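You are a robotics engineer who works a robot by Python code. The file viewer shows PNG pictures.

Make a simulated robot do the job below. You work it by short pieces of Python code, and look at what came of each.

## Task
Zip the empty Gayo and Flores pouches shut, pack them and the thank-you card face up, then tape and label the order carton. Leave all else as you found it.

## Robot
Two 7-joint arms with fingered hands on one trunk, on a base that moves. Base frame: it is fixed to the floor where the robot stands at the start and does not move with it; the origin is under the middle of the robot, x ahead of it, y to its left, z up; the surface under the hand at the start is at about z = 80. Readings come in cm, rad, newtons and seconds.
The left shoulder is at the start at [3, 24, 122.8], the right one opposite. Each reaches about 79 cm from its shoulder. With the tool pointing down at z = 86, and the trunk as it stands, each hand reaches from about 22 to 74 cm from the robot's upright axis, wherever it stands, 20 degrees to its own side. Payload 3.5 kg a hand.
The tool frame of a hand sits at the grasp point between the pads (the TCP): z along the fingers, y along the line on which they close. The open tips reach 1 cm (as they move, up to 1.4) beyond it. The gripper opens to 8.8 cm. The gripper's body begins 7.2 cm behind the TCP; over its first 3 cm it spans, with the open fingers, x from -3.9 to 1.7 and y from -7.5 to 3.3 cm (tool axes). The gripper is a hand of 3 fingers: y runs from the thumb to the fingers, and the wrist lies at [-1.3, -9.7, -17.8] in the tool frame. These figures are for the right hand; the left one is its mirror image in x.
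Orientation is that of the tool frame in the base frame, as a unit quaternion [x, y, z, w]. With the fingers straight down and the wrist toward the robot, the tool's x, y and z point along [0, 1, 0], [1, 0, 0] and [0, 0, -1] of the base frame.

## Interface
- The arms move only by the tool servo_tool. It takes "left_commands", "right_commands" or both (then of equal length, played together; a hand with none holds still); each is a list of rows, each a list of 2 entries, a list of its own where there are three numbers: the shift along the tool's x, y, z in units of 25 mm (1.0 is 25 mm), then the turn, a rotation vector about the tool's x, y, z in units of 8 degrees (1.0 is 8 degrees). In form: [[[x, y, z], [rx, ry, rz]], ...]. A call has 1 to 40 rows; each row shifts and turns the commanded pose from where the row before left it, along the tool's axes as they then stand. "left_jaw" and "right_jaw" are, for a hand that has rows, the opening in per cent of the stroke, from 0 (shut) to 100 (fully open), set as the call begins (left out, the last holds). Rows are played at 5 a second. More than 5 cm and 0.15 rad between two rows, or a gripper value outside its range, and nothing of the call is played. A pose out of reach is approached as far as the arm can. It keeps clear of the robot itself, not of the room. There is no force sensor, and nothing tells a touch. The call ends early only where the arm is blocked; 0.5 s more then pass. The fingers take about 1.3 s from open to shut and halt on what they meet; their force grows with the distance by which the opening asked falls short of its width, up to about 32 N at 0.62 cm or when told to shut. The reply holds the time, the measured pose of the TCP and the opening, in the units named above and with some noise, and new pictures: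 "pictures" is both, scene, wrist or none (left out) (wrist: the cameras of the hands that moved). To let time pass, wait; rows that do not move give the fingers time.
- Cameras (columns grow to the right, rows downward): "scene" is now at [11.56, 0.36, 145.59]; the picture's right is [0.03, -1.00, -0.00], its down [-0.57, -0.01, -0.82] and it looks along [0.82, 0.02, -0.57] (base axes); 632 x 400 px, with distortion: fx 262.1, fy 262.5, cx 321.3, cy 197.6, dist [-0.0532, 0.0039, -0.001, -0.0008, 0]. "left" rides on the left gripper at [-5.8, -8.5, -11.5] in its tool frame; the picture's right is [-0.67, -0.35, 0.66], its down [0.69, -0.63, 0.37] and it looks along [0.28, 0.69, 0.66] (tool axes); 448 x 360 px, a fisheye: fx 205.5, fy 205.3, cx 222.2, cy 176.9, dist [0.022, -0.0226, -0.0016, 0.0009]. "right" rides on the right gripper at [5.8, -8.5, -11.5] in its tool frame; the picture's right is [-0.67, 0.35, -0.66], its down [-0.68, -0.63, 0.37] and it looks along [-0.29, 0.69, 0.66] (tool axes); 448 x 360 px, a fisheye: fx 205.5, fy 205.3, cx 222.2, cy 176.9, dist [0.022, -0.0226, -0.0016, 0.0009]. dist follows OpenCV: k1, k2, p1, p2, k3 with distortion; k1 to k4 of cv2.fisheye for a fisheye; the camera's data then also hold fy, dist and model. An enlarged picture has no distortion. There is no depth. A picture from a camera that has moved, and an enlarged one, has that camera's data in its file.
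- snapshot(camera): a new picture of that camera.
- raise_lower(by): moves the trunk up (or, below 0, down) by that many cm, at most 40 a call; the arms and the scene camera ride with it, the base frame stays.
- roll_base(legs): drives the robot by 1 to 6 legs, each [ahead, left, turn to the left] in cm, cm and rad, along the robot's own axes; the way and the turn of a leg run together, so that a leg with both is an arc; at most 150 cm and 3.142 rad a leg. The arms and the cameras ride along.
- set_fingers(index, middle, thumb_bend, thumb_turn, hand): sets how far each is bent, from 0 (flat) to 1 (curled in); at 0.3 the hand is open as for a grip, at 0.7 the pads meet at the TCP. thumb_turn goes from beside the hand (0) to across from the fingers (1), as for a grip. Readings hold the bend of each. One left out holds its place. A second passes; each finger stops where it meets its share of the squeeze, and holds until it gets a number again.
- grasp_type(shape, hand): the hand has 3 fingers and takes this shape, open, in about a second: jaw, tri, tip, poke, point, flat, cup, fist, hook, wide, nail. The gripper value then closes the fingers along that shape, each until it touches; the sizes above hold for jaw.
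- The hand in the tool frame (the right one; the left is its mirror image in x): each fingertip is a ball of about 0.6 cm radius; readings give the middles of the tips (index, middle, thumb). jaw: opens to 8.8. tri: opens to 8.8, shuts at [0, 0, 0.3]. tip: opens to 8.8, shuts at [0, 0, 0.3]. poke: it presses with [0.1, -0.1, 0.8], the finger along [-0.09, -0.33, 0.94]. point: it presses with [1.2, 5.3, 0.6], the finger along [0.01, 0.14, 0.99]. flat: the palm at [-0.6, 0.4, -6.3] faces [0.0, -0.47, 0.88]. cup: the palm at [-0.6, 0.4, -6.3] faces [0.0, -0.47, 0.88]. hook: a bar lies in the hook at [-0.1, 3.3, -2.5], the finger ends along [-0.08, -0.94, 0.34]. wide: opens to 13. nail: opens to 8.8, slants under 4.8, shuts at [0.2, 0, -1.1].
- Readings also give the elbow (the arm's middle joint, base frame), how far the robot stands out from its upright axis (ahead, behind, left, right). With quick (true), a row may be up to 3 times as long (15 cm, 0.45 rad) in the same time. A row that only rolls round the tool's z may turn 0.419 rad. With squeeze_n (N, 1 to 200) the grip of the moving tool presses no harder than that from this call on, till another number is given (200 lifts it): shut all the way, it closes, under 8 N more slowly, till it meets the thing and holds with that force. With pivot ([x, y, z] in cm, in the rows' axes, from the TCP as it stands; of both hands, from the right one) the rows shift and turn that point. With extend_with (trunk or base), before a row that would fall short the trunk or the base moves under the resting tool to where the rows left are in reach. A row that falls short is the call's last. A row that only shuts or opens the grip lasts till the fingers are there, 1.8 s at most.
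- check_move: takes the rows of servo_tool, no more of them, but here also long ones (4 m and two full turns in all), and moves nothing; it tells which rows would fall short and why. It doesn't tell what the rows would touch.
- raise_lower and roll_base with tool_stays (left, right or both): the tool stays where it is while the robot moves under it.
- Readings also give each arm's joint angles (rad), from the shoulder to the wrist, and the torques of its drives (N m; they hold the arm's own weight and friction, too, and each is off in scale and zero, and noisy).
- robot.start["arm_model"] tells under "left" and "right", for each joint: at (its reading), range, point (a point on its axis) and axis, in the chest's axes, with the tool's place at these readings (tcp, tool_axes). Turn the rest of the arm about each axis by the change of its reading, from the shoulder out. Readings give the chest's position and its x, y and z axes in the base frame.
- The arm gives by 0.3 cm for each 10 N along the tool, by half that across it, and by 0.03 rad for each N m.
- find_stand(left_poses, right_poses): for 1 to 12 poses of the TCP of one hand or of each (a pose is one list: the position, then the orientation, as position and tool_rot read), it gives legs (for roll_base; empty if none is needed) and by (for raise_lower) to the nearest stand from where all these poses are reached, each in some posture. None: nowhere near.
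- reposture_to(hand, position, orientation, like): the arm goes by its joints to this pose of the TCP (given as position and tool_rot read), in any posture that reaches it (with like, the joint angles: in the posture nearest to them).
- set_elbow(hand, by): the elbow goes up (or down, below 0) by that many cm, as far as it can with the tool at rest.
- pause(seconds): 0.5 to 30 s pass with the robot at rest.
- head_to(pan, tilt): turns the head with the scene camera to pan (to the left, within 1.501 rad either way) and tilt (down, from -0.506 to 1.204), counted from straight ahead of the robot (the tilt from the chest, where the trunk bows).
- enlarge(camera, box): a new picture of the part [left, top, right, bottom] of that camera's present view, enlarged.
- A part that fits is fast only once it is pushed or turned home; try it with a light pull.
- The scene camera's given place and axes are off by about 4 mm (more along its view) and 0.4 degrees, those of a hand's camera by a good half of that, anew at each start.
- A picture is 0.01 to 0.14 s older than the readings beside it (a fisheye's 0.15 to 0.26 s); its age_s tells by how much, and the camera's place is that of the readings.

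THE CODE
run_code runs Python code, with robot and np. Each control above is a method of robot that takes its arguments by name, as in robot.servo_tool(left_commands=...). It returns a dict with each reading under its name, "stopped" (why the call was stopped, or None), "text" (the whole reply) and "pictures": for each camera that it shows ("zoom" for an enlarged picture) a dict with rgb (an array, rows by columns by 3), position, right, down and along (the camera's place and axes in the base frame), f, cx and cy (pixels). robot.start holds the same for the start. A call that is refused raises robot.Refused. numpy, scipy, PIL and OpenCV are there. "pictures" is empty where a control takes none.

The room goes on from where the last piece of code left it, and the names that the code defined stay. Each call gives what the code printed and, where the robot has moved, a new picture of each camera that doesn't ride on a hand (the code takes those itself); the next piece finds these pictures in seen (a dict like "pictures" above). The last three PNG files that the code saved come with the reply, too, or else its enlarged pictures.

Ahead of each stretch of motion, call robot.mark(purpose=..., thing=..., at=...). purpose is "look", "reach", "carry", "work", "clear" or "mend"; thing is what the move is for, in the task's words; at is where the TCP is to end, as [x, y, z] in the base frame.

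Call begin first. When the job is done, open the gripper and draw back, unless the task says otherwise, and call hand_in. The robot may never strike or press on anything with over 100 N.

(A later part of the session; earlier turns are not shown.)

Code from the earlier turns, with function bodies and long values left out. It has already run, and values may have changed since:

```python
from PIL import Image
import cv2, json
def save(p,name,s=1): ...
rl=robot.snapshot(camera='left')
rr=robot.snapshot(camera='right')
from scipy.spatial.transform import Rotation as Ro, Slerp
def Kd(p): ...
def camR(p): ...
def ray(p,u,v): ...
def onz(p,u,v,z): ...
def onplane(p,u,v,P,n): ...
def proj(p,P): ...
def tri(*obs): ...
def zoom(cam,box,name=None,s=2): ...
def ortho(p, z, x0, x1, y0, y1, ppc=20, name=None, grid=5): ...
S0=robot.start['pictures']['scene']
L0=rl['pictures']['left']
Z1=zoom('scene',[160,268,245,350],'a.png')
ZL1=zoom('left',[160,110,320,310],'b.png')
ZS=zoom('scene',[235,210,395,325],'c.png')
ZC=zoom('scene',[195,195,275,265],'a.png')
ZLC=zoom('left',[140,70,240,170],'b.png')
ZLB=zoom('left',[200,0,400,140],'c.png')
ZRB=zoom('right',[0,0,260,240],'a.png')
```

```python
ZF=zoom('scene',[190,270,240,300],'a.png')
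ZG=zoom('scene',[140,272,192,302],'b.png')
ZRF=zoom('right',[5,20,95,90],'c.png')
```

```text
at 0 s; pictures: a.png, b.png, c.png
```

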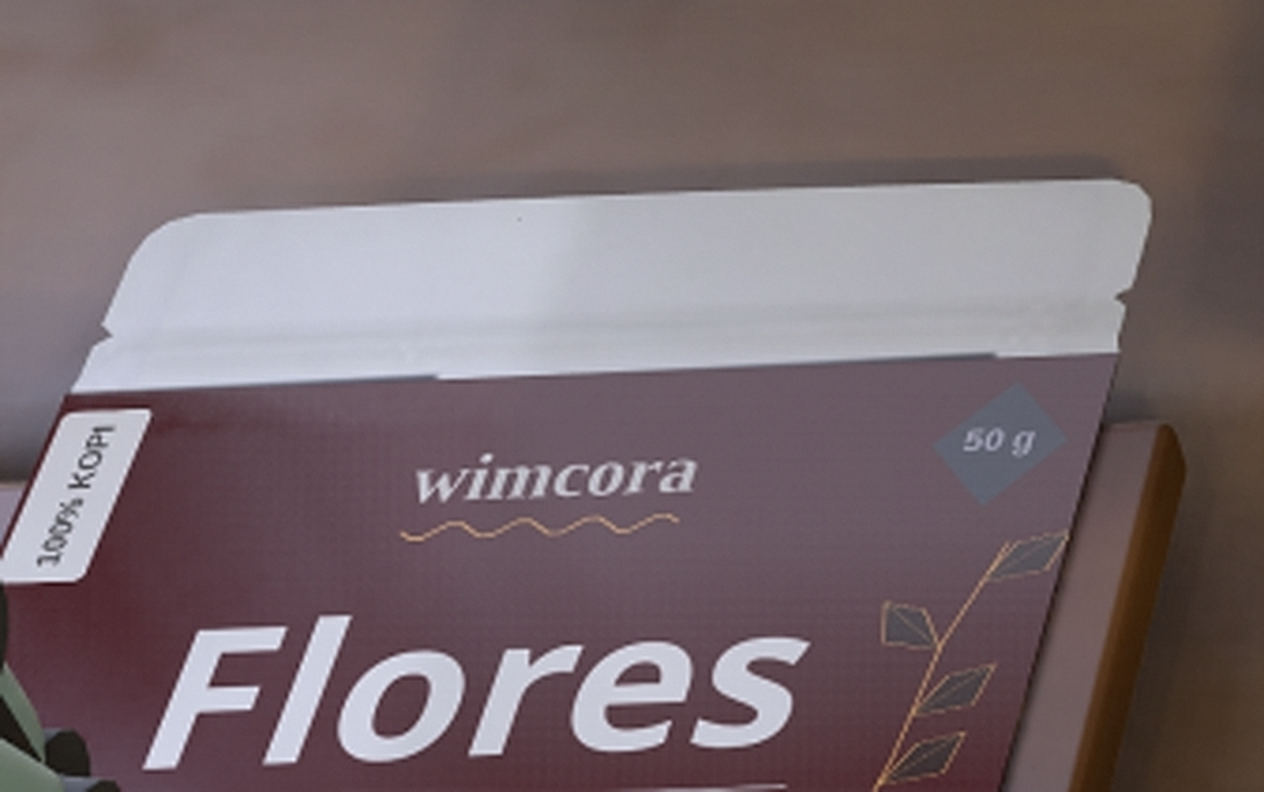

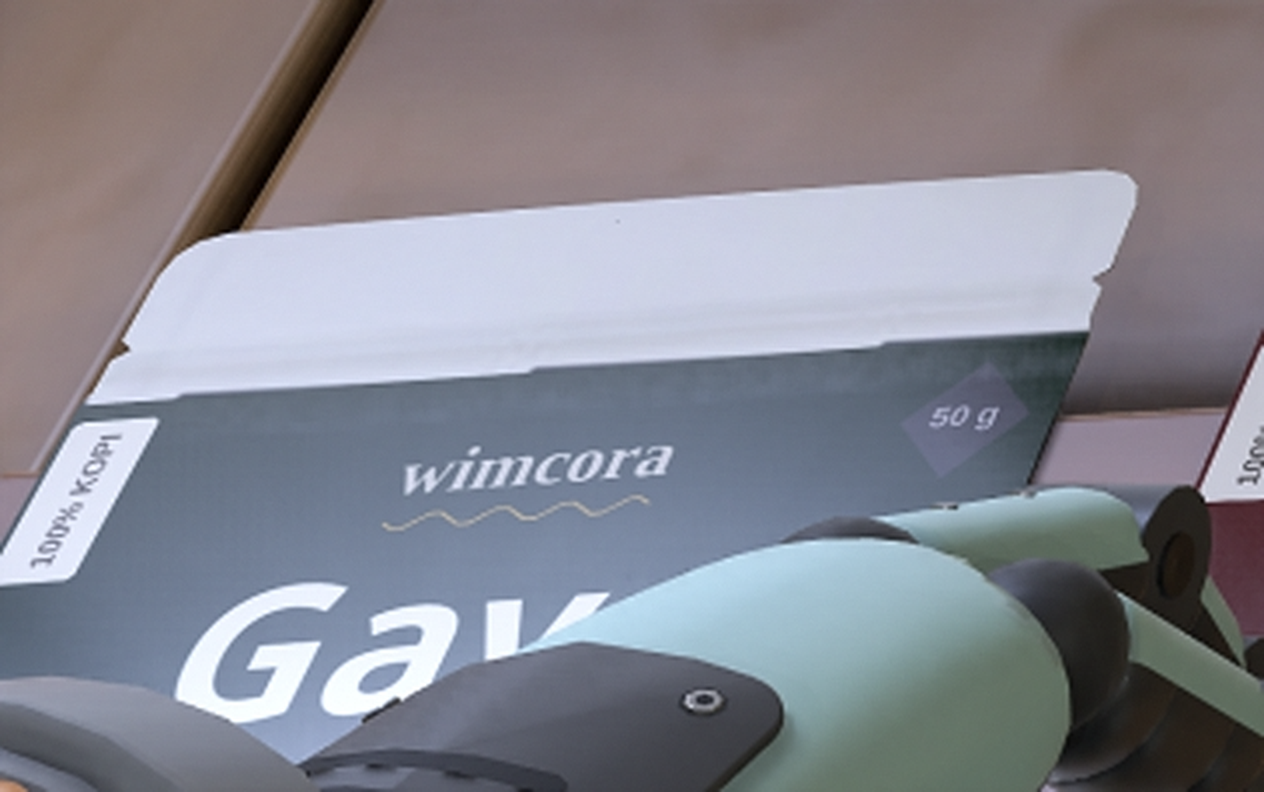

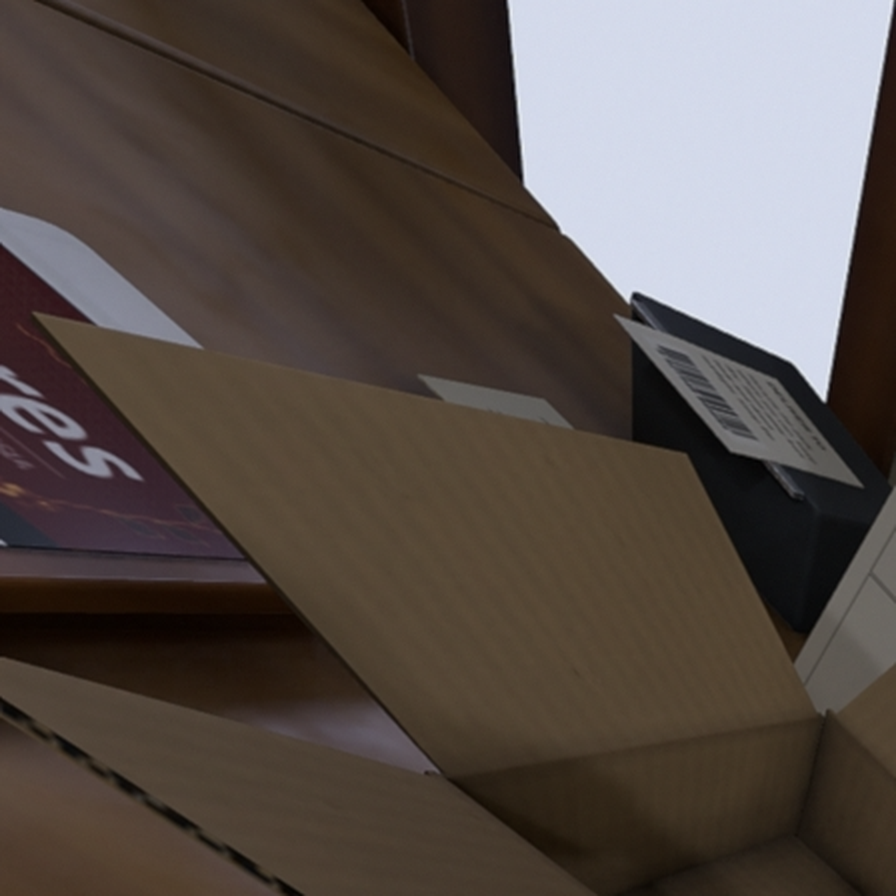

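```python
ZRF2=zoom('right',[8,35,70,90])
ims=[]
for z in (82,83,84):
    row=[ortho(p,z,40,63,22,42,ppc=18) for p in (Z1,ZL1,ZRB)]
    ims.append(np.hstack(row))
save(np.vstack(ims),'a.png')
save(ZRF2,'b.png')
```

```text
at 0 s; pictures: a.png, b.png
```

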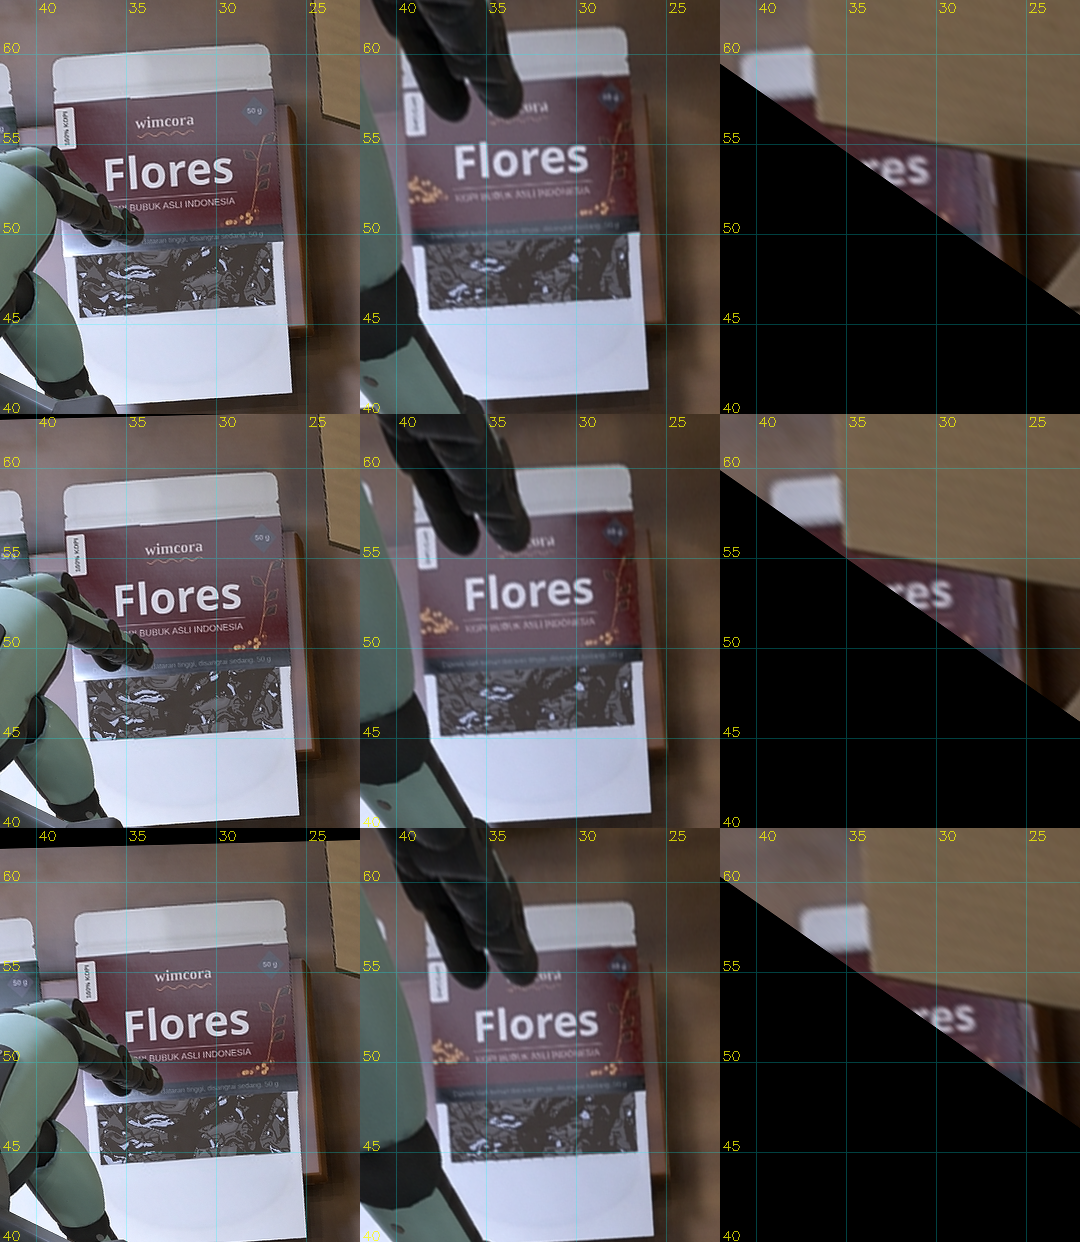

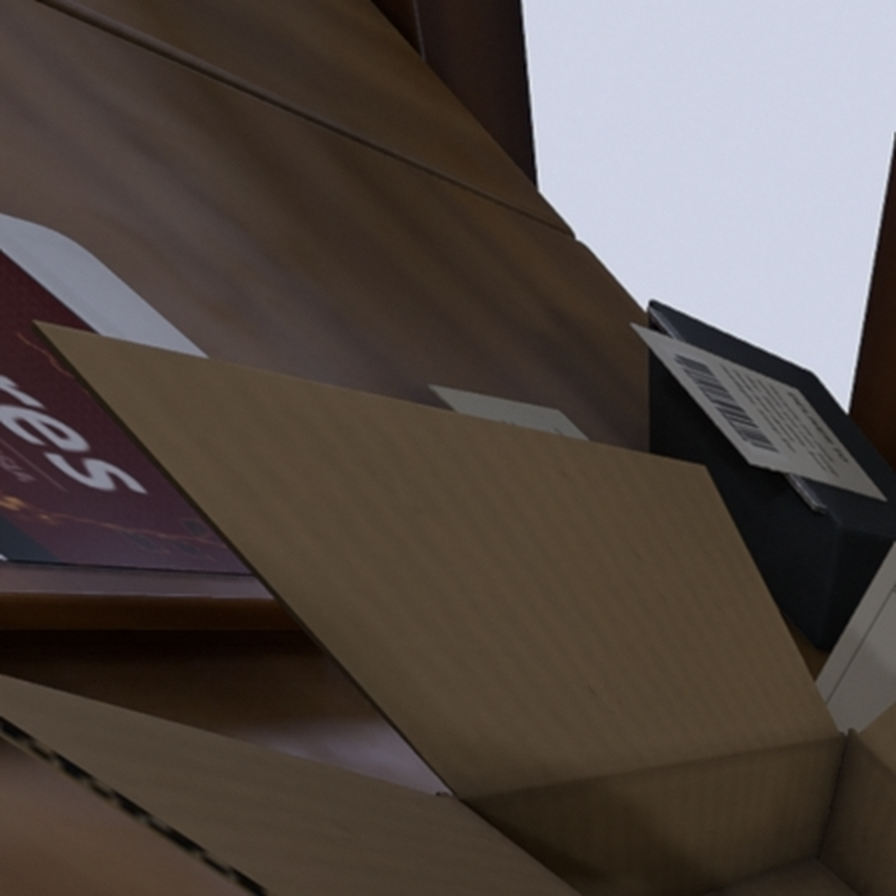

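```python
from scipy.optimize import least_squares
AM=robot.start['arm_model']
ST={k:v for k,v in robot.start.items() if k not in('pictures','arm_model')}
def fk(side,q,st=None,full=False):
    st=st or ST; m=AM[side]; R=np.eye(3); t=np.zeros(3); pts=[]
    for i in range(7):
        a=np.array(m['axis'][i]); a=a/np.linalg.norm(a); p=np.array(m['point'][i])
        pts.append(R@p+t)
        Ri=Ro.from_rotvec(a*(q[i]-m['at'][i])).as_matrix()
        t=R@(p-Ri@p)+t; R=R@Ri
    P=R@np.array(m['tcp'])+t; T=R@np.array(m['tool_axes']).T
    C=np.array(st['chest axes']).T; c=np.array(st['chest position'])
    if full: return C@P+c,C@T,[C@p+c for p in pts]
    return C@P+c,C@T
def ik(side,P,R,q0,st=None,w=0.02):
    rg=np.array(AM[side]['range']); q0=np.clip(q0,rg[:,0]+1e-3,rg[:,1]-1e-3)
    def f(q):
        p,r=fk(side,q,st); return np.r_[(p-P),30*Ro.from_matrix(R.T@r).as_rotvec(),w*(q-q0)]
    s=least_squares(f,q0,bounds=(rg[:,0],rg[:,1])); return s.x,np.linalg.norm(s.fun[:6])
def orth(R):
    return Ro.from_matrix(R).as_matrix()
def RZ(a): return Ro.from_euler('z',a,degrees=True).as_matrix()
def RY(a): return Ro.from_euler('y',a,degrees=True).as_matrix()
def RX(a): return Ro.from_euler('x',a,degrees=True).as_matrix()
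def Rup(yaw,pitch,roll=0):   # thumb on top, fingers below; pitch = down from level
    return RZ(yaw)@RY(pitch)@np.array([[0,-1,0],[0,0,-1],[1,0,0.]]).T@RZ(roll)
def Rdn(yaw,pitch,roll=0):   # thumb below (pitch 90 = start pose)
    return Rup(yaw,pitch,180+roll)
print(fk('left',ST['left_joint angles']),Rdn(0,90))
def allik(side,P,R,n=14,st=None):
    rg=np.array(AM[side]['range']); rs=np.random.RandomState(0); out=[]
    q00=np.array((st or ST)[side+'_joint angles'])
    for i in range(n):
        q0=q00.copy(); q0[4:]=rs.uniform(rg[4:,0],rg[4:,1]); q0[:4]=[0.3,0.4,0,1.6]
        q,e=ik(side,np.array(P,float),R,q0,st)
        if e<0.1: out.append(q)
    return sorted(out,key=lambda q:(q[5]>0,q[6]))
for nm,P,R in [('pick',(42,32,83.5),Rup(4,20)),('hold',(42,14,103),Rup(-60,20)),('place',(58,7,87.5),Rup(-86,45)),('placeDn',(58,7,87.5),Rdn(-86,50))]:
    print(nm)
    for q in allik('left',P,R,8): print('  ',q,fk('left',q,full=True)[2][3])
for u,v in [(1130,182),(1118,297),(1118,353),(1165,423),(200,215),(110,335),(68,396),(0,483)]: print(onz(ZF,u,v,83.6))
```

```text
(array([36.71, 27.87, 96.39]), array([[-0.,  1., -0.],
       [ 1.,  0.,  0.],
       [ 0., -0., -1.]])) [[-0.  1.  0.]
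 [ 1.  0.  0.]
 [-0.  0. -1.]]
pick
   [ 0.07 -0.4   0.54  2.04  2.63  1.58 -1.04] [ 5.42 13.48 94.59]
   [-0.11  0.22  0.01  2.02  2.86  1.52 -0.32] [ 0.47 30.71 93.5 ]
   [ 1.55  0.96 -2.55  2.04  2.86  0.98  2.3 ] [ 29.89  40.54 125.32]
hold
   [ 0.4   0.21  0.05  2.24  2.63  2.86 -1.75] [16.38 29.28 96.06]
   [ 0.62  1.09 -0.57  2.25 -2.29  1.45 -0.39] [ 18.35  48.24 112.42]
   [ 2.2   1.1  -2.57  2.25 -2.4   0.09  1.01] [ 24.9   39.4  141.23]
place
   [ 1.16 -0.35  1.03  0.9  -0.08 -1.91  2.11] [ 27.76  10.57 109.14]
   [ 1.05 -0.27  0.7   0.89  0.23 -2.01  2.27] [ 27.6   12.87 107.19]
   [ 1.06  0.33 -0.76  0.9   1.55 -1.76  2.76] [ 31.26  26.4  109.54]
   [ 1.05 -0.28  0.72  0.9   2.02  2.01 -2.21] [ 27.59  12.71 107.28]
   [ 1.27  0.46 -1.32  0.91 -2.03  1.42 -1.25] [ 33.42  27.93 115.1 ]
placeDn
[59.28 26.73 83.6 ]
[57.66 26.39 83.6 ]
[56.9  26.16 83.6 ]
[55.98 25.34 83.6 ]
[58.54 37.55 83.6 ]
[56.86 37.89 83.6 ]
[56.03 38.01 83.6 ]
[54.87 38.28 83.6 ]
at 0 s; pictures: none, as the robot has not moved
```

```python
def quat2R(q): return Ro.from_quat(q).as_matrix()
CMD={s:(np.array(ST[s+'_position'],float),quat2R(ST[s+'_tool_rot'])) for s in('left','right')}
def rotinterp(R0,R1,t):
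    return R0@Ro.from_rotvec(Ro.from_matrix(R0.T@R1).as_rotvec()*t).as_matrix()
def ang(R0,R1): return np.linalg.norm(Ro.from_matrix(R0.T@R1).as_rotvec())
def seg(a,b,step=3.0,rot=0.13,n=None):
    if n is None: n=max(1,int(np.ceil(max(np.linalg.norm(np.array(b[0])-a[0])/step,ang(a[1],b[1])/rot)-1e-6)))
    return [(np.array(a[0])+(np.array(b[0],float)-a[0])*k/n,rotinterp(a[1],b[1],k/n)) for k in range(1,n+1)]
def path(a,*ws,step=3.0,rot=0.13):
    out=[]
    for w in ws:
        st_=w[2] if len(w)>2 else step
        out+=seg(a,w,st_,rot); a=out[-1]
    return out
def torows(a,ps):
    rows=[]
    for p,R in ps:
        d=a[1].T@(p-a[0])/2.5; r=np.degrees(Ro.from_matrix(a[1].T@R).as_rotvec())/8
        rows.append([[float(x) for x in d],[float(x) for x in r]]); a=(p,R)
    return rows
def simq(side,ps,q=None,st=None,every=4):
    q=np.array((st or ST)[side+'_joint angles']) if q is None else q
    for i,(p,R) in enumerate(ps):
        q,e=ik(side,p,R,q,st,w=0.3)
        if i%every==0 or i==len(ps)-1 or e>0.3: print(i,p,q,round(e,2))
    return q
def chk(side,ps,a=None):
    a=a or CMD[side]
    r=robot.check_move(**{side+'_commands':torows(a,ps)}); print(r['text']); return r
a=CMD['left']
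pick=(np.array([42,32,83.5]),Rup(4,20))
ax=np.array([0,.6018,.7986])
for sgn in(1,-1):
    mid=(np.array([36,30,94]),a[1]@Ro.from_rotvec(ax*sgn*np.pi/2).as_matrix())
    ps=path(a,mid,(np.array([37,32,86]),pick[1]),pick,(np.array([42,32,98]),Rup(0,20)),(np.array([42,14,103]),Rup(-60,20)),(np.array([58,7,87.5]),Rup(-86,45)))
    print(sgn,len(ps)); simq('left',ps,every=6)
    chk('left',[mid,(np.array([37,32,86]),pick[1]),pick,(np.array([42,32,98]),Rup(0,20)),(np.array([42,14,103]),Rup(-60,20)),(np.array([58,7,87.5]),Rup(-86,45))])
```

```text
1 49
0 [36.71 28.24 95.94] [ 0.06  0.53  0.01  2.42  1.13 -2.09  0.99] 0.0
6 [36.36 29.12 94.97] [ 0.06  0.72 -0.15  2.43  1.07 -1.94  0.4 ] 0.0
12 [36. 30. 94.] [ 0.05  0.91 -0.32  2.45  0.95 -1.75 -0.19] 0.0
18 [36.5 31.  90. ] [ 0.07  1.1  -0.56  2.37  0.77 -1.47 -0.86] 0.0
24 [37. 32. 86.] [ 0.15  1.22 -0.82  2.25  0.59 -1.26 -1.49] 0.0
30 [42.  32.  95.1] [ 0.39  1.38 -0.74  2.32  0.98 -1.31 -1.59] 0.0
36 [ 42.    22.   100.78] [ 0.59  1.4  -0.75  2.37  1.32 -1.17 -2.22] 0.0
42 [46.   12.25 99.12] [ 0.9   1.06 -0.91  2.01  1.71 -1.35 -2.88] 0.0
45 [52.    9.62 93.31] [ 0.7   0.32 -0.3   1.58  1.58 -2.29 -3.  ] 1.17
46 [54.    8.75 91.38] [ 0.78  0.33 -0.41  1.47  1.57 -2.26 -3.  ] 3.07
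47 [56.    7.88 89.44] [ 0.87  0.35 -0.54  1.37  1.57 -2.19 -3.  ] 5.13
48 [58.   7.  87.5] [ 0.96  0.36 -0.7   1.29  1.57 -2.1  -3.  ] 7.34
left hand would fall short: row 6 (row 6: joint 7 at its end (1 is at the shoulder); short by 10.1 cm and 0.262 rad; another posture of the arm reaches the last pose; with extend_with the robot looks for a place from which the rows are in reach)
left fingertips at the last pose, as now bent (base frame): [[58.2, 10.2, 84.1], [56.8, 10.1, 84.0], [58.2, 3.3, 91.2]]
-1 50
0 [36.71 28.24 95.94] [ 0.04  0.46  0.07  2.41  1.12 -2.11  1.16] 0.0
6 [36.36 29.12 94.97] [-0.04  0.24  0.23  2.41  1.06 -2.09  1.58] 0.0
12 [36. 30. 94.] [-0.09 -0.02  0.37  2.43  0.96 -2.05  1.99] 0.0
18 [36.46 30.92 90.31] [-0.1  -0.31  0.46  2.36  0.7  -1.86  2.35] 0.0
24 [36.92 31.85 86.62] [-0.1  -0.4   0.46  2.26  0.55 -1.71  2.97] 0.0
25 [37. 32. 86.] [-0.11 -0.4   0.49  2.22  0.57 -1.64  3.  ] 1.52
26 [39.5  32.   84.75] [-0.01 -0.4   0.53  2.12  0.5  -1.61  3.  ] 1.02
27 [42.  32.  83.5] [ 0.07 -0.4   0.56  2.03  0.43 -1.57  3.  ] 0.43
28 [42.  32.  86.4] [ 0.11 -0.4   0.59  2.1   0.49 -1.68  3.  ] 1.28
29 [42.  32.  89.3] [ 0.16 -0.4   0.63  2.16  0.55 -1.8   3.  ] 2.17
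30 [42.  32.  92.2] [ 0.24 -0.4   0.69  2.2   0.6  -1.92  3.  ] 3.1
31 [42.  32.  95.1] [ 0.34 -0.4   0.77  2.24  0.64 -2.06  3.  ] 4.01
32 [42. 32. 98.] [ 0.54 -0.4   0.92  2.26  0.66 -2.26  3.  ] 4.79
33 [42.   30.   98.56] [ 0.43 -0.4   0.79  2.29  0.74 -2.26  3.  ] 4.82
34 [42.   28.   99.11] [ 0.36 -0.4   0.7   2.31  0.81 -2.28  3.  ] 4.83
35 [42.   26.   99.67] [ 0.33 -0.4   0.63  2.32  0.87 -2.33  3.  ] 4.89
36 [ 42.    24.   100.22] [ 0.31 -0.4   0.57  2.32  0.94 -2.38  3.  ] 5.04
37 [ 42.    22.   100.78] [ 0.3  -0.4   0.52  2.31  1.   -2.44  3.  ] 5.29
38 [ 42.    20.   101.33] [ 0.3  -0.4   0.48  2.3   1.07 -2.5   3.  ] 5.61
39 [ 42.    18.   101.89] [ 0.31 -0.4   0.44  2.27  1.13 -2.55  3.  ] 6.0
40 [ 42.    16.   102.44] [ 0.32 -0.4   0.4   2.25  1.19 -2.61  3.  ] 6.44
41 [ 42.  14. 103.] [ 0.34 -0.4   0.36  2.21  1.25 -2.66  3.  ] 6.91
42 [ 44.    13.12 101.06] [ 0.45 -0.4   0.41  2.08  1.22 -2.73  3.  ] 5.36
43 [46.   12.25 99.12] [ 0.56 -0.4   0.46  1.95  1.18 -2.8   3.  ] 3.6
44 [48.   11.38 97.19] [ 0.65 -0.4   0.49  1.84  1.14 -2.85  3.  ] 1.63
48 [56.    7.88 89.44] [ 0.83 -0.09  0.17  1.16  0.91 -2.28  2.7 ] 0.0
49 [58.   7.  87.5] [ 0.94 -0.04  0.1   0.89  0.84 -2.07  2.57] 0.01
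left hand would fall short: row 2, 3, 4, 5, 6 (row 2: the arm would meet the robot's body; short by 1.8 cm and 0.367 rad; another posture of the arm reaches the last pose; with extend_with the robot looks for a place from which the rows are in reach)
left fingertips at the last pose, as now bent (base frame): [[58.2, 10.2, 84.1], [56.8, 10.1, 84.0], [58.2, 3.3, 91.2]]
at 0 s; pictures: scene
```

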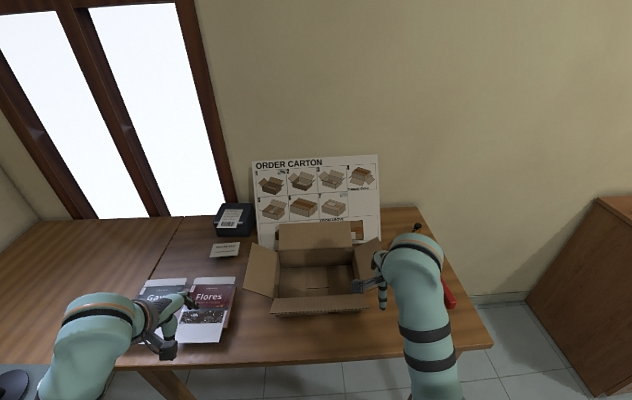

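```python
save(np.hstack([ortho(Z1,83.6,38,62,22,55,ppc=22,grid=2)]),'a.png')
a=CMD['left']
def pouchR(yaw,tilt,roll=0):  # columns: u (to the zip), v (left), n (face); tilt>0 zip end down
    return RZ(yaw)@RY(tilt)@RX(roll)
for rel in (25,35,45):
  for slip in (20,5):
    G=Rup(rel,slip)  # tool in pouch axes
    pickR=Rup(3.5+rel,20)
    mid=(np.array([36,27,94]),a[1]@Ro.from_rotvec(ax*np.radians(70)).as_matrix())
    ws=[mid,(np.array([37,27,86]),pickR),(np.array([42.4,30,83.5]),pickR),(np.array([42,28,98]),pickR),(np.array([42,14,104]),pouchR(-86,-20)@G),(np.array([57,6,98]),pouchR(-86,20)@G),(np.array([57,6,87.5]),pouchR(-86,25)@G)]
    print(rel,slip)
    ps=path(a,*ws); q=np.array(ST['left_joint angles'])
    for p,R in ps: q,e=ik('left',p,R,q,w=0.3)
    print(q,e); chk('left',ws)
```

```text
25 20
[ 0.92  0.39 -0.81  1.28  1.27 -1.69 -2.92] 0.0008884434342062177
every row is in reach
left fingertips at the last pose, as now bent (base frame): [[56.5, 9.2, 84.1], [55.3, 8.6, 83.7], [58.0, 2.5, 91.2]]
25 5
[ 1.82  0.36 -2.56  1.38  0.66  0.04 -1.8 ] 0.0005371099250397396
every row is in reach
left fingertips at the last pose, as now bent (base frame): [[57.1, 8.3, 83.4], [55.9, 7.7, 83.1], [57.4, 3.3, 92.0]]
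35 20
[ 1.1   0.51 -1.19  1.35  1.31 -1.47 -2.59] 0.0006807482640322534
every row is in reach
left fingertips at the last pose, as now bent (base frame): [[56.3, 9.2, 84.1], [55.2, 8.4, 83.6], [58.2, 2.6, 91.3]]
35 5
[ 1.31  0.67 -1.66  1.48  1.13 -0.8  -2.48] 0.0005049628834205051
every row is in reach
left fingertips at the last pose, as now bent (base frame): [[57.1, 8.4, 83.5], [56.0, 7.5, 83.0], [57.4, 3.4, 92.0]]
45 20
[ 1.05  0.47 -1.15  1.38  1.17 -1.56 -2.36] 0.0007505877761152332
every row is in reach
left fingertips at the last pose, as now bent (base frame): [[56.0, 9.0, 84.1], [55.2, 8.1, 83.5], [58.5, 2.8, 91.4]]
45 5
[ 1.14  0.63 -1.45  1.52  0.93 -1.07 -2.24] 0.0005901048828043434
every row is in reach
left fingertips at the last pose, as now bent (base frame): [[57.0, 8.4, 83.5], [56.1, 7.4, 82.9], [57.5, 3.4, 92.0]]
at 0 s; pictures: scene, a.png
```

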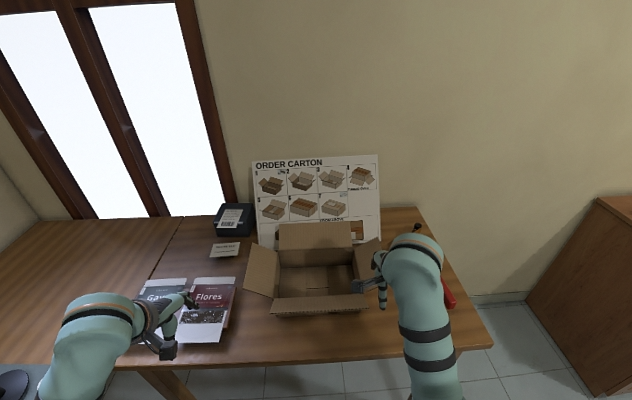

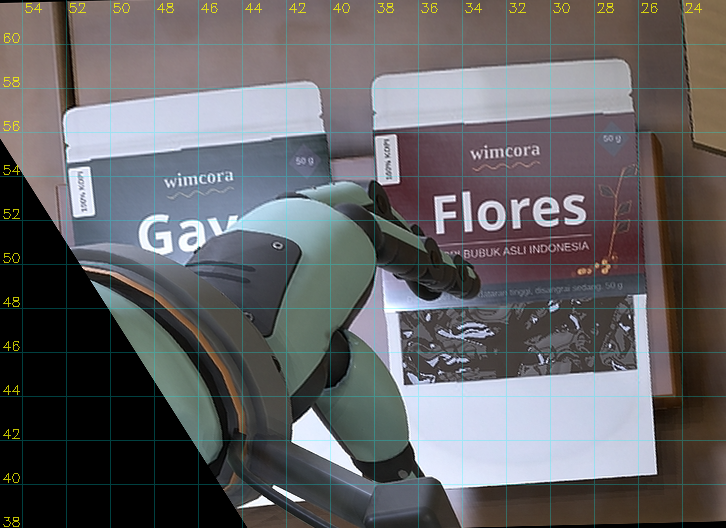

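```python
LOG=[]
def upd(r):
    for k,v in r.items():
        if k not in('pictures','text','stopped'): ST[k]=v
def meas(s): return (np.array(ST[s+'_position'],float),quat2R(ST[s+'_tool_rot']))
def report(r,sides):
    print('t',r['time_s'],'stopped:',r['stopped'])
    for s in sides:
        m=meas(s); print(' ',s,m[0],'err',m[0]-CMD[s][0],'rot',np.degrees(Ro.from_matrix(m[1]@CMD[s][1].T).as_rotvec()),'w',ST[s+'_width'],'q',np.array(ST[s+'_joint angles']))
def go(left=None,right=None,lj=None,rj=None,pics='none',quiet=False,**kw):
    n=max(len(left or []),len(right or [])); P={}
    for s,ps in(('left',left),('right',right)):
        if ps: P[s]=list(ps)+[ps[-1]]*(n-len(ps))
    for i in range(0,n,40):
        args={}
        for s in P: args[s+'_commands']=torows(CMD[s],P[s][i:i+40])
        if i==0:
            if lj is not None: args['left_jaw']=lj
            if rj is not None: args['right_jaw']=rj
        if pics!='none' and i+40>=n: args['pictures']=pics
        r=robot.servo_tool(**args,**kw); upd(r)
        for s in P: CMD[s]=P[s][i:i+40][-1]
        LOG.append({k:v for k,v in r.items() if k!='pictures'})
        if r['stopped'] or 'short' in r['text']:
            print(r['text']); report(r,P)
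            for s in P: CMD[s]=meas(s)
            return r
    if not quiet: report(r,P)
    return r
def resample(a,ps,n):
    al=[a]+list(ps); out=[]
    for k in range(1,n+1):
        t=k*len(ps)/n; i=min(int(t),len(ps)-1); f=t-i
        out.append((al[i][0]*(1-f)+al[i+1][0]*f,rotinterp(al[i][1],al[i+1][1],f)))
    return out
def smooth(a,ps,it=2):
    al=[a]+list(ps)
    for _ in range(it):
        al=[al[0]]+[((al[i-1][0]+2*al[i][0]+al[i+1][0])/4,rotinterp(al[i][1],rotinterp(al[i-1][1],al[i+1][1],.5),.5)) for i in range(1,len(al)-1)]+[al[-1]]
    return al[1:]
def snap(c): return robot.snapshot(camera=c)['pictures'][c]
V=lambda *a: np.array(a,float)
PR=pouchR(-86,-25); zc=V(42,14,103)+PR@V(15,1.5,0)
Rz_=Rdn(94,25); print(zc)
ws=[(V(45,-10,108),Rdn(40,60)),(zc+PR@V(8,0,0),Rz_),(zc+PR@V(0,-5.5,0),Rz_),(zc+PR@V(0,5.5,0),Rz_)]
simq('right',path(CMD['right'],*ws)); chk('right',ws)
print(onz(S0,203,364,80),onz(S0,400,353,80),onz(S0,493,347,80),onz(S0,415,207,80))
```

```text
[ 44.44   0.54 109.34]
0 [ 46.22 -10.9   99.63] [ 0.44 -0.08 -0.18  2.11  0.66 -2.21  0.94] 0.0
4 [ 45.41 -10.3  105.21] [ 0.4   0.08 -0.1   2.28  0.96 -1.9   0.58] 0.0
8 [ 44.99  -9.26 109.05] [ 0.39  0.15  0.07  2.2   1.44 -1.63  0.13] 0.0
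12 [ 44.97  -7.79 111.15] [ 0.48  0.14  0.17  1.89  2.02 -1.65 -0.26] 0.0
16 [ 43.45  -4.98 111.87] [ 0.55  0.09  0.14  1.65  2.4  -1.81 -0.44] 0.0
20 [ 41.7    0.35 109.34] [ 0.49 -0.04  0.07  1.68  2.26 -1.77 -0.51] 0.0
23 [ 49.93   0.93 109.34] [ 0.75 -0.01  0.16  1.26  2.29 -1.81 -0.67] 0.0
every row is in reach
right fingertips at the last pose, as now bent (base frame): [[49.2, 3.1, 113.9], [50.6, 3.4, 113.9], [50.0, -1.1, 104.9]]
[36.9  28.57 80.  ] [ 40.71 -17.74  80.  ] [ 41.99 -41.16  80.  ] [ 99.06 -36.51  80.  ]
at 0 s; pictures: scene
```

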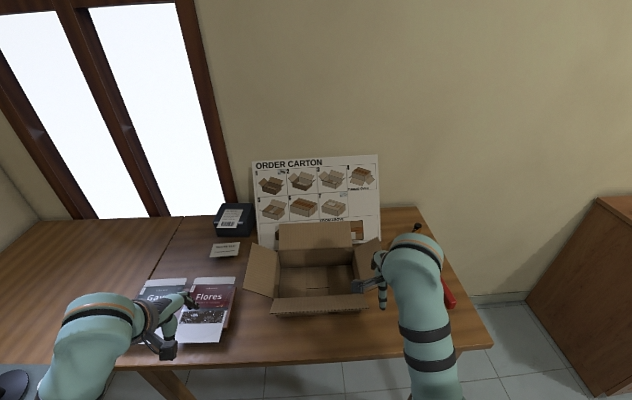

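```python
a=CMD['left']
pickR=Rup(33.5,22)
gF=V(41.9,29.75,83.45); dF=RZ(33.5)@V(1,0,0)
pre=gF-dF*5.5+V(0,0,2.0)
mid=(V(35.5,26.5,92.5),a[1]@Ro.from_rotvec(ax*np.radians(75)).as_matrix())
ps=smooth(a,path(a,mid,(pre,pickR),rot=0.14))
print(len(ps)); chk('left',ps)
robot.mark(purpose='reach',thing='Flores pouch',at=list(gF))
r=go(left=ps,lj=30,pics='both')
L1=r['pictures']['left']; save(L1,'a.png',2)
Z2=zoom('scene',[120,265,260,380],'b.png')
R1=zoom('right',[5,45,95,125],'c.png')
print(ST['left_fingertips'])
```

```text
20
every row is in reach
left fingertips at the last pose, as now bent (base frame): [[35.6, 26.1, 81.0], [36.4, 24.9, 80.9], [38.9, 27.7, 90.2]]
t 5.1 stopped: None
  left [37.23 26.52 85.67] err [-0.08 -0.19  0.22] rot [ 0.02 -0.08  0.01] w 2.49 q [ 0.42  0.86 -0.99  2.18  0.91 -2.08 -0.68]
[[-0.48, 1.96, 0.43], [0.85, 1.85, 0.31], [0.06, -1.82, 0.29]]
at 5 s; pictures: scene, a.png, b.png, c.png
```

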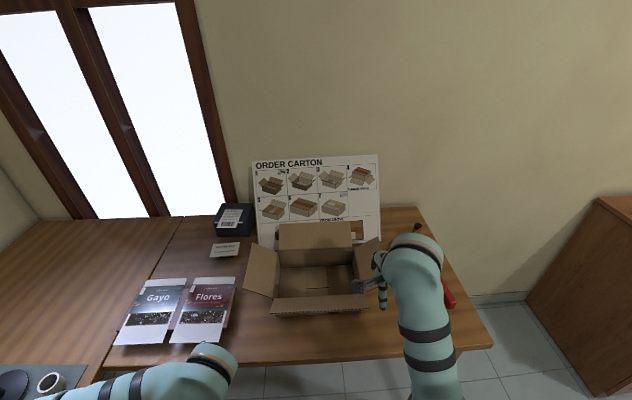

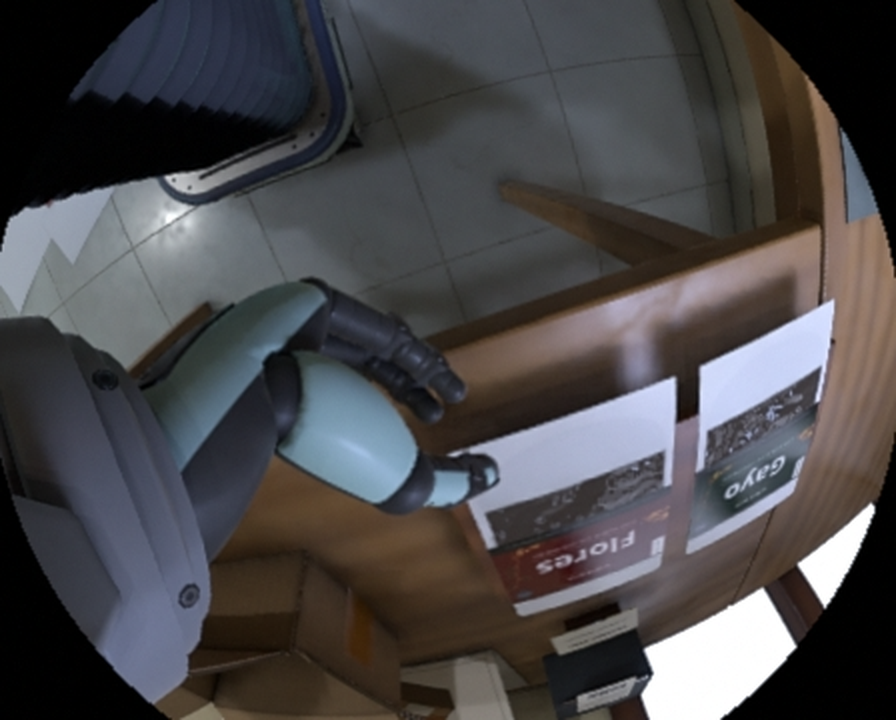

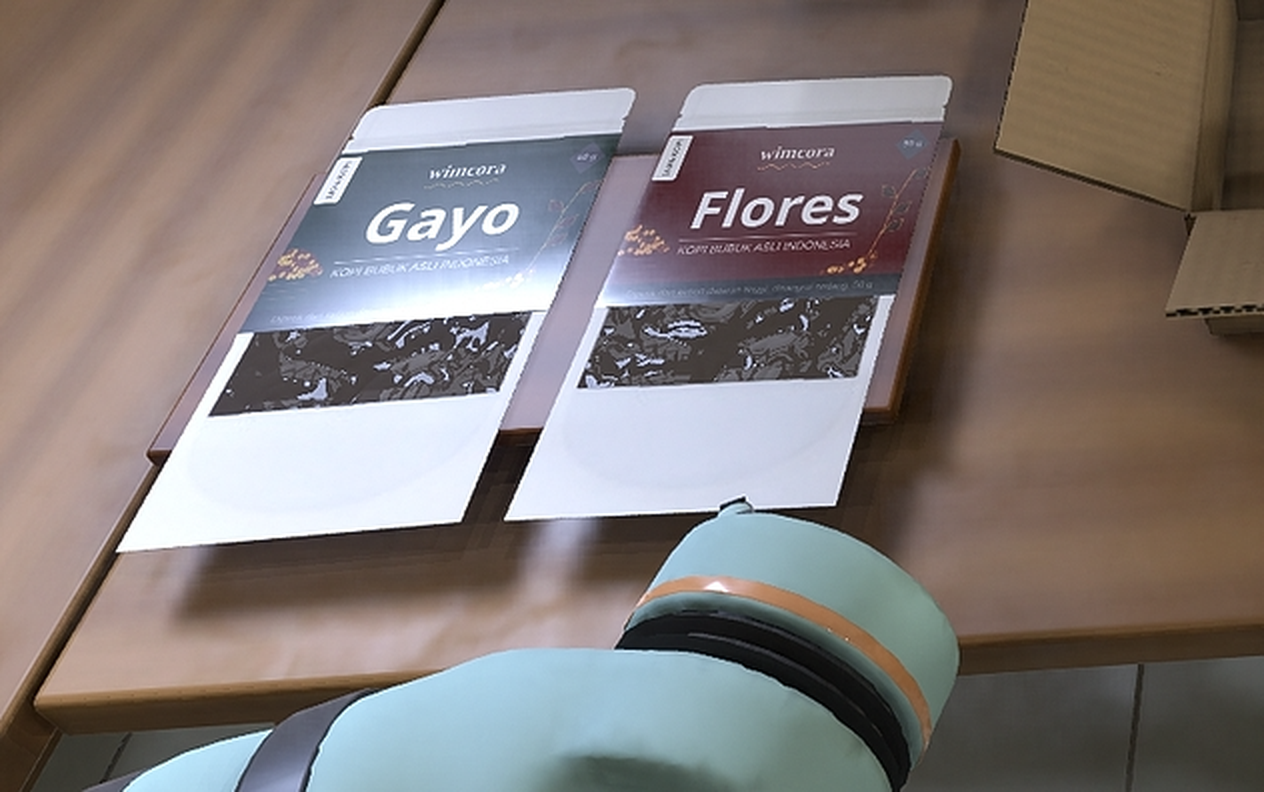

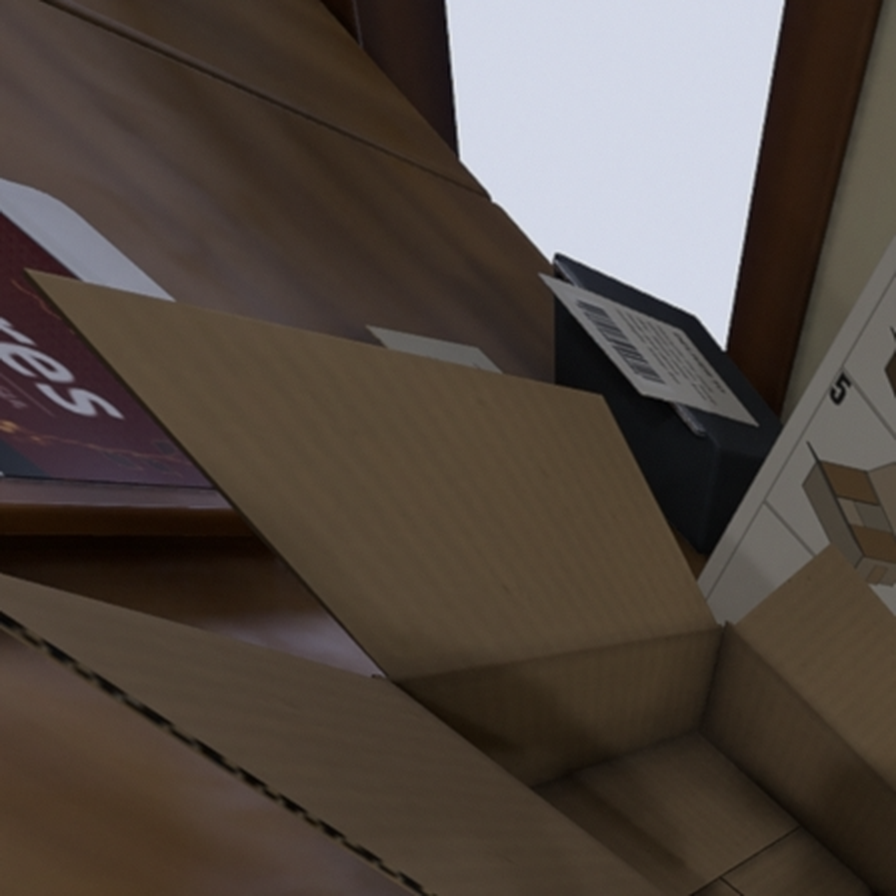

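```python
ZL2=zoom('left',[215,170,375,330],'a.png')
ZL3=zoom('left',[245,265,345,335],'b.png')
print({k:v for k,v in ZL2.items() if k!='rgb'})
r=robot.snapshot(camera='left'); print(r.keys())
ims=[]
for z in (83,83.6):
    ims.append(np.hstack([ortho(p,z,36,62,22,55,ppc=18,grid=2) for p in (Z2,L1)]))
save(np.vstack(ims),'c.png')
```

```text
{'position': array([27.83, 27.31, 97.94]), 'right': array([0.24, 0.97, 0.08]), 'down': array([ 0.86, -0.25,  0.45]), 'along': array([ 0.45, -0.04, -0.89]), 'f': 689.8, 'cx': 30.9, 'cy': 28.9, 'age_s': 0.208}
dict_keys(['stopped', 'text', 'taken', 'pictures'])
at 5 s; pictures: a.png, b.png, c.png
```

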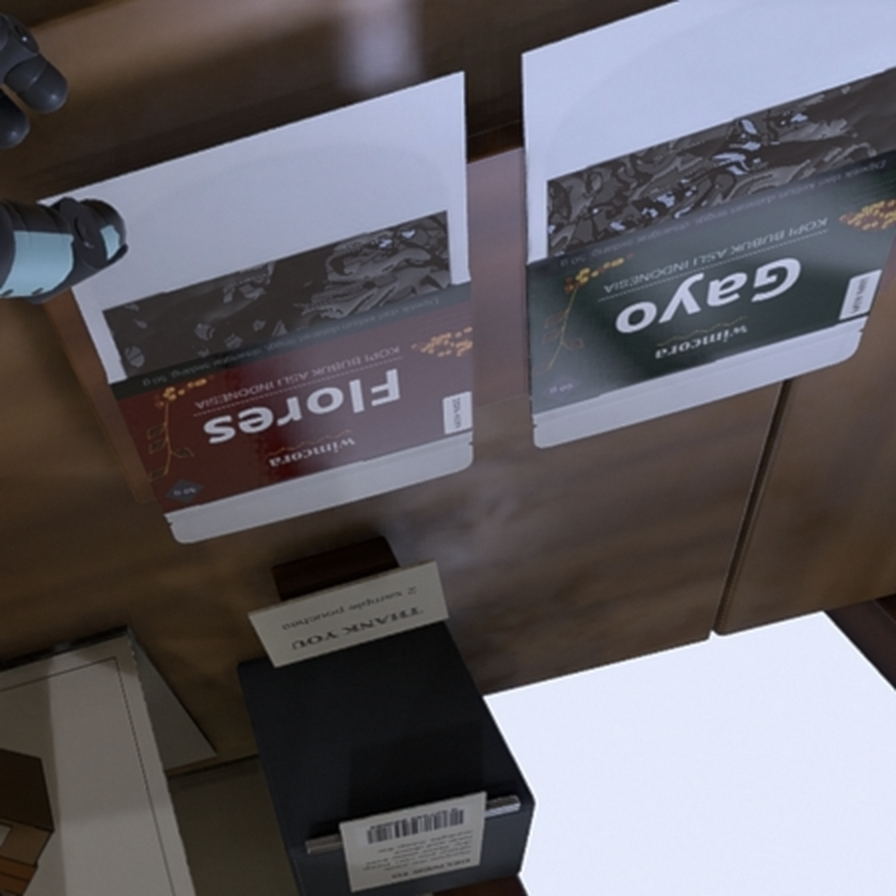

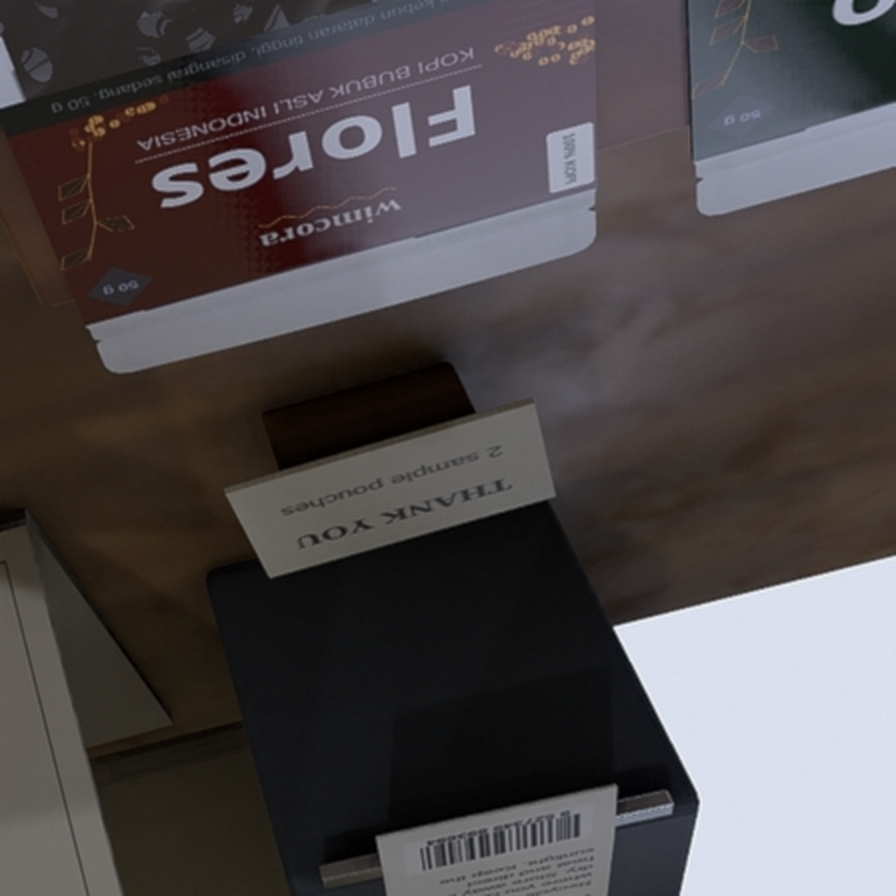

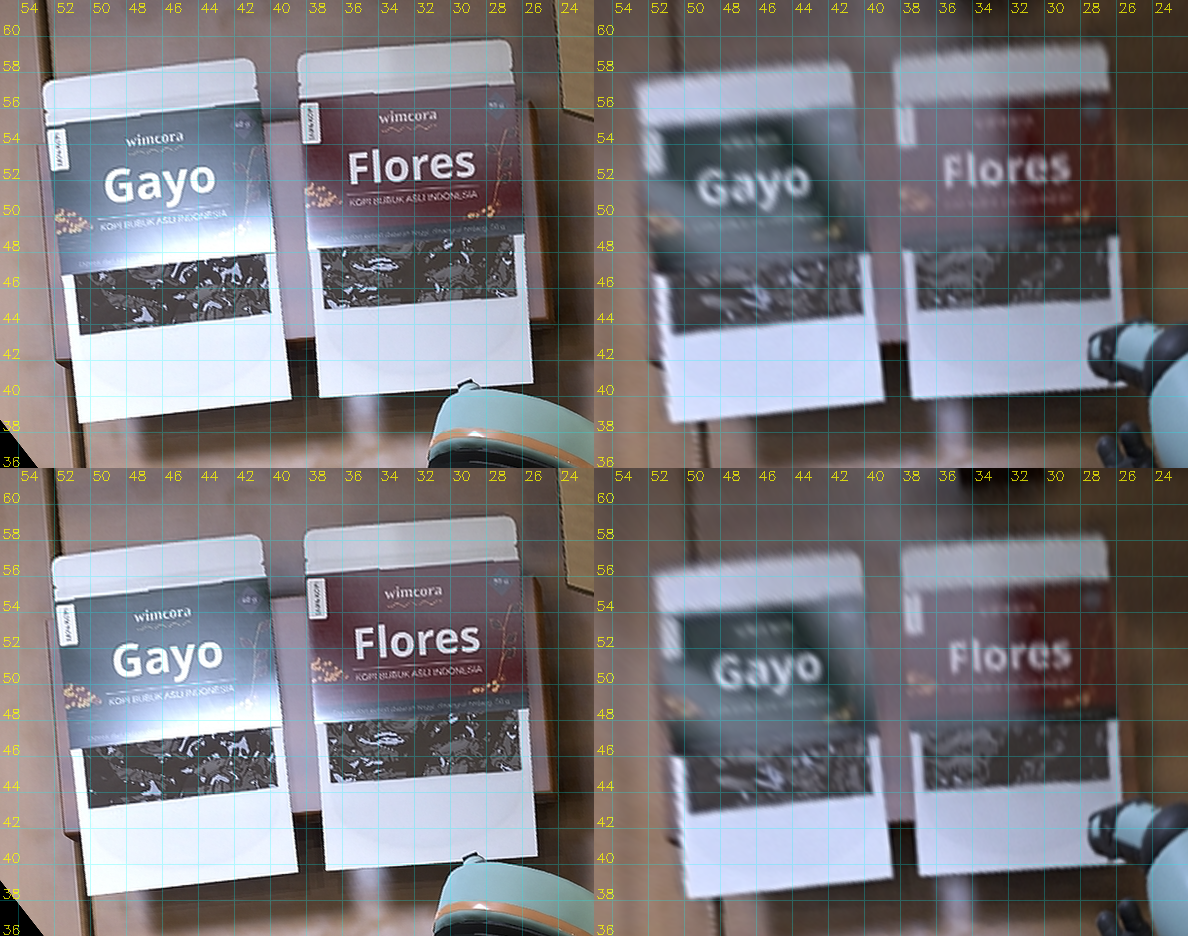

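```python
CMD['left']=(CMD['left'][0]+V(-0.07,-0.2,0.22),CMD['left'][1])
gF=V(42.1,30.1,83.0)
a=CMD['left']
ps=smooth(a,path(a,(gF-dF*3.4+V(0,0,0.15),pickR),(gF,pickR),step=1.2),1)
r=go(left=ps,lj=22,pics='wrist')
save(r['pictures']['left'],'a.png',2)
zoom('left',[190,160,290,260],'b.png');
print(ST['left_fingertips'])
```

```text
t 7.0 stopped: None
  left [41.96 30.08 83.09] err [-0.14 -0.02  0.09] rot [-0.46  0.44 -0.11] w 1.9 q [ 0.49  0.92 -0.99  1.98  0.85 -1.77 -0.88]
[[-0.53, 1.57, 0.29], [0.92, 1.42, 0.21], [0.08, -1.62, 0.18]]
at 7 s; pictures: scene, a.png, b.png
```

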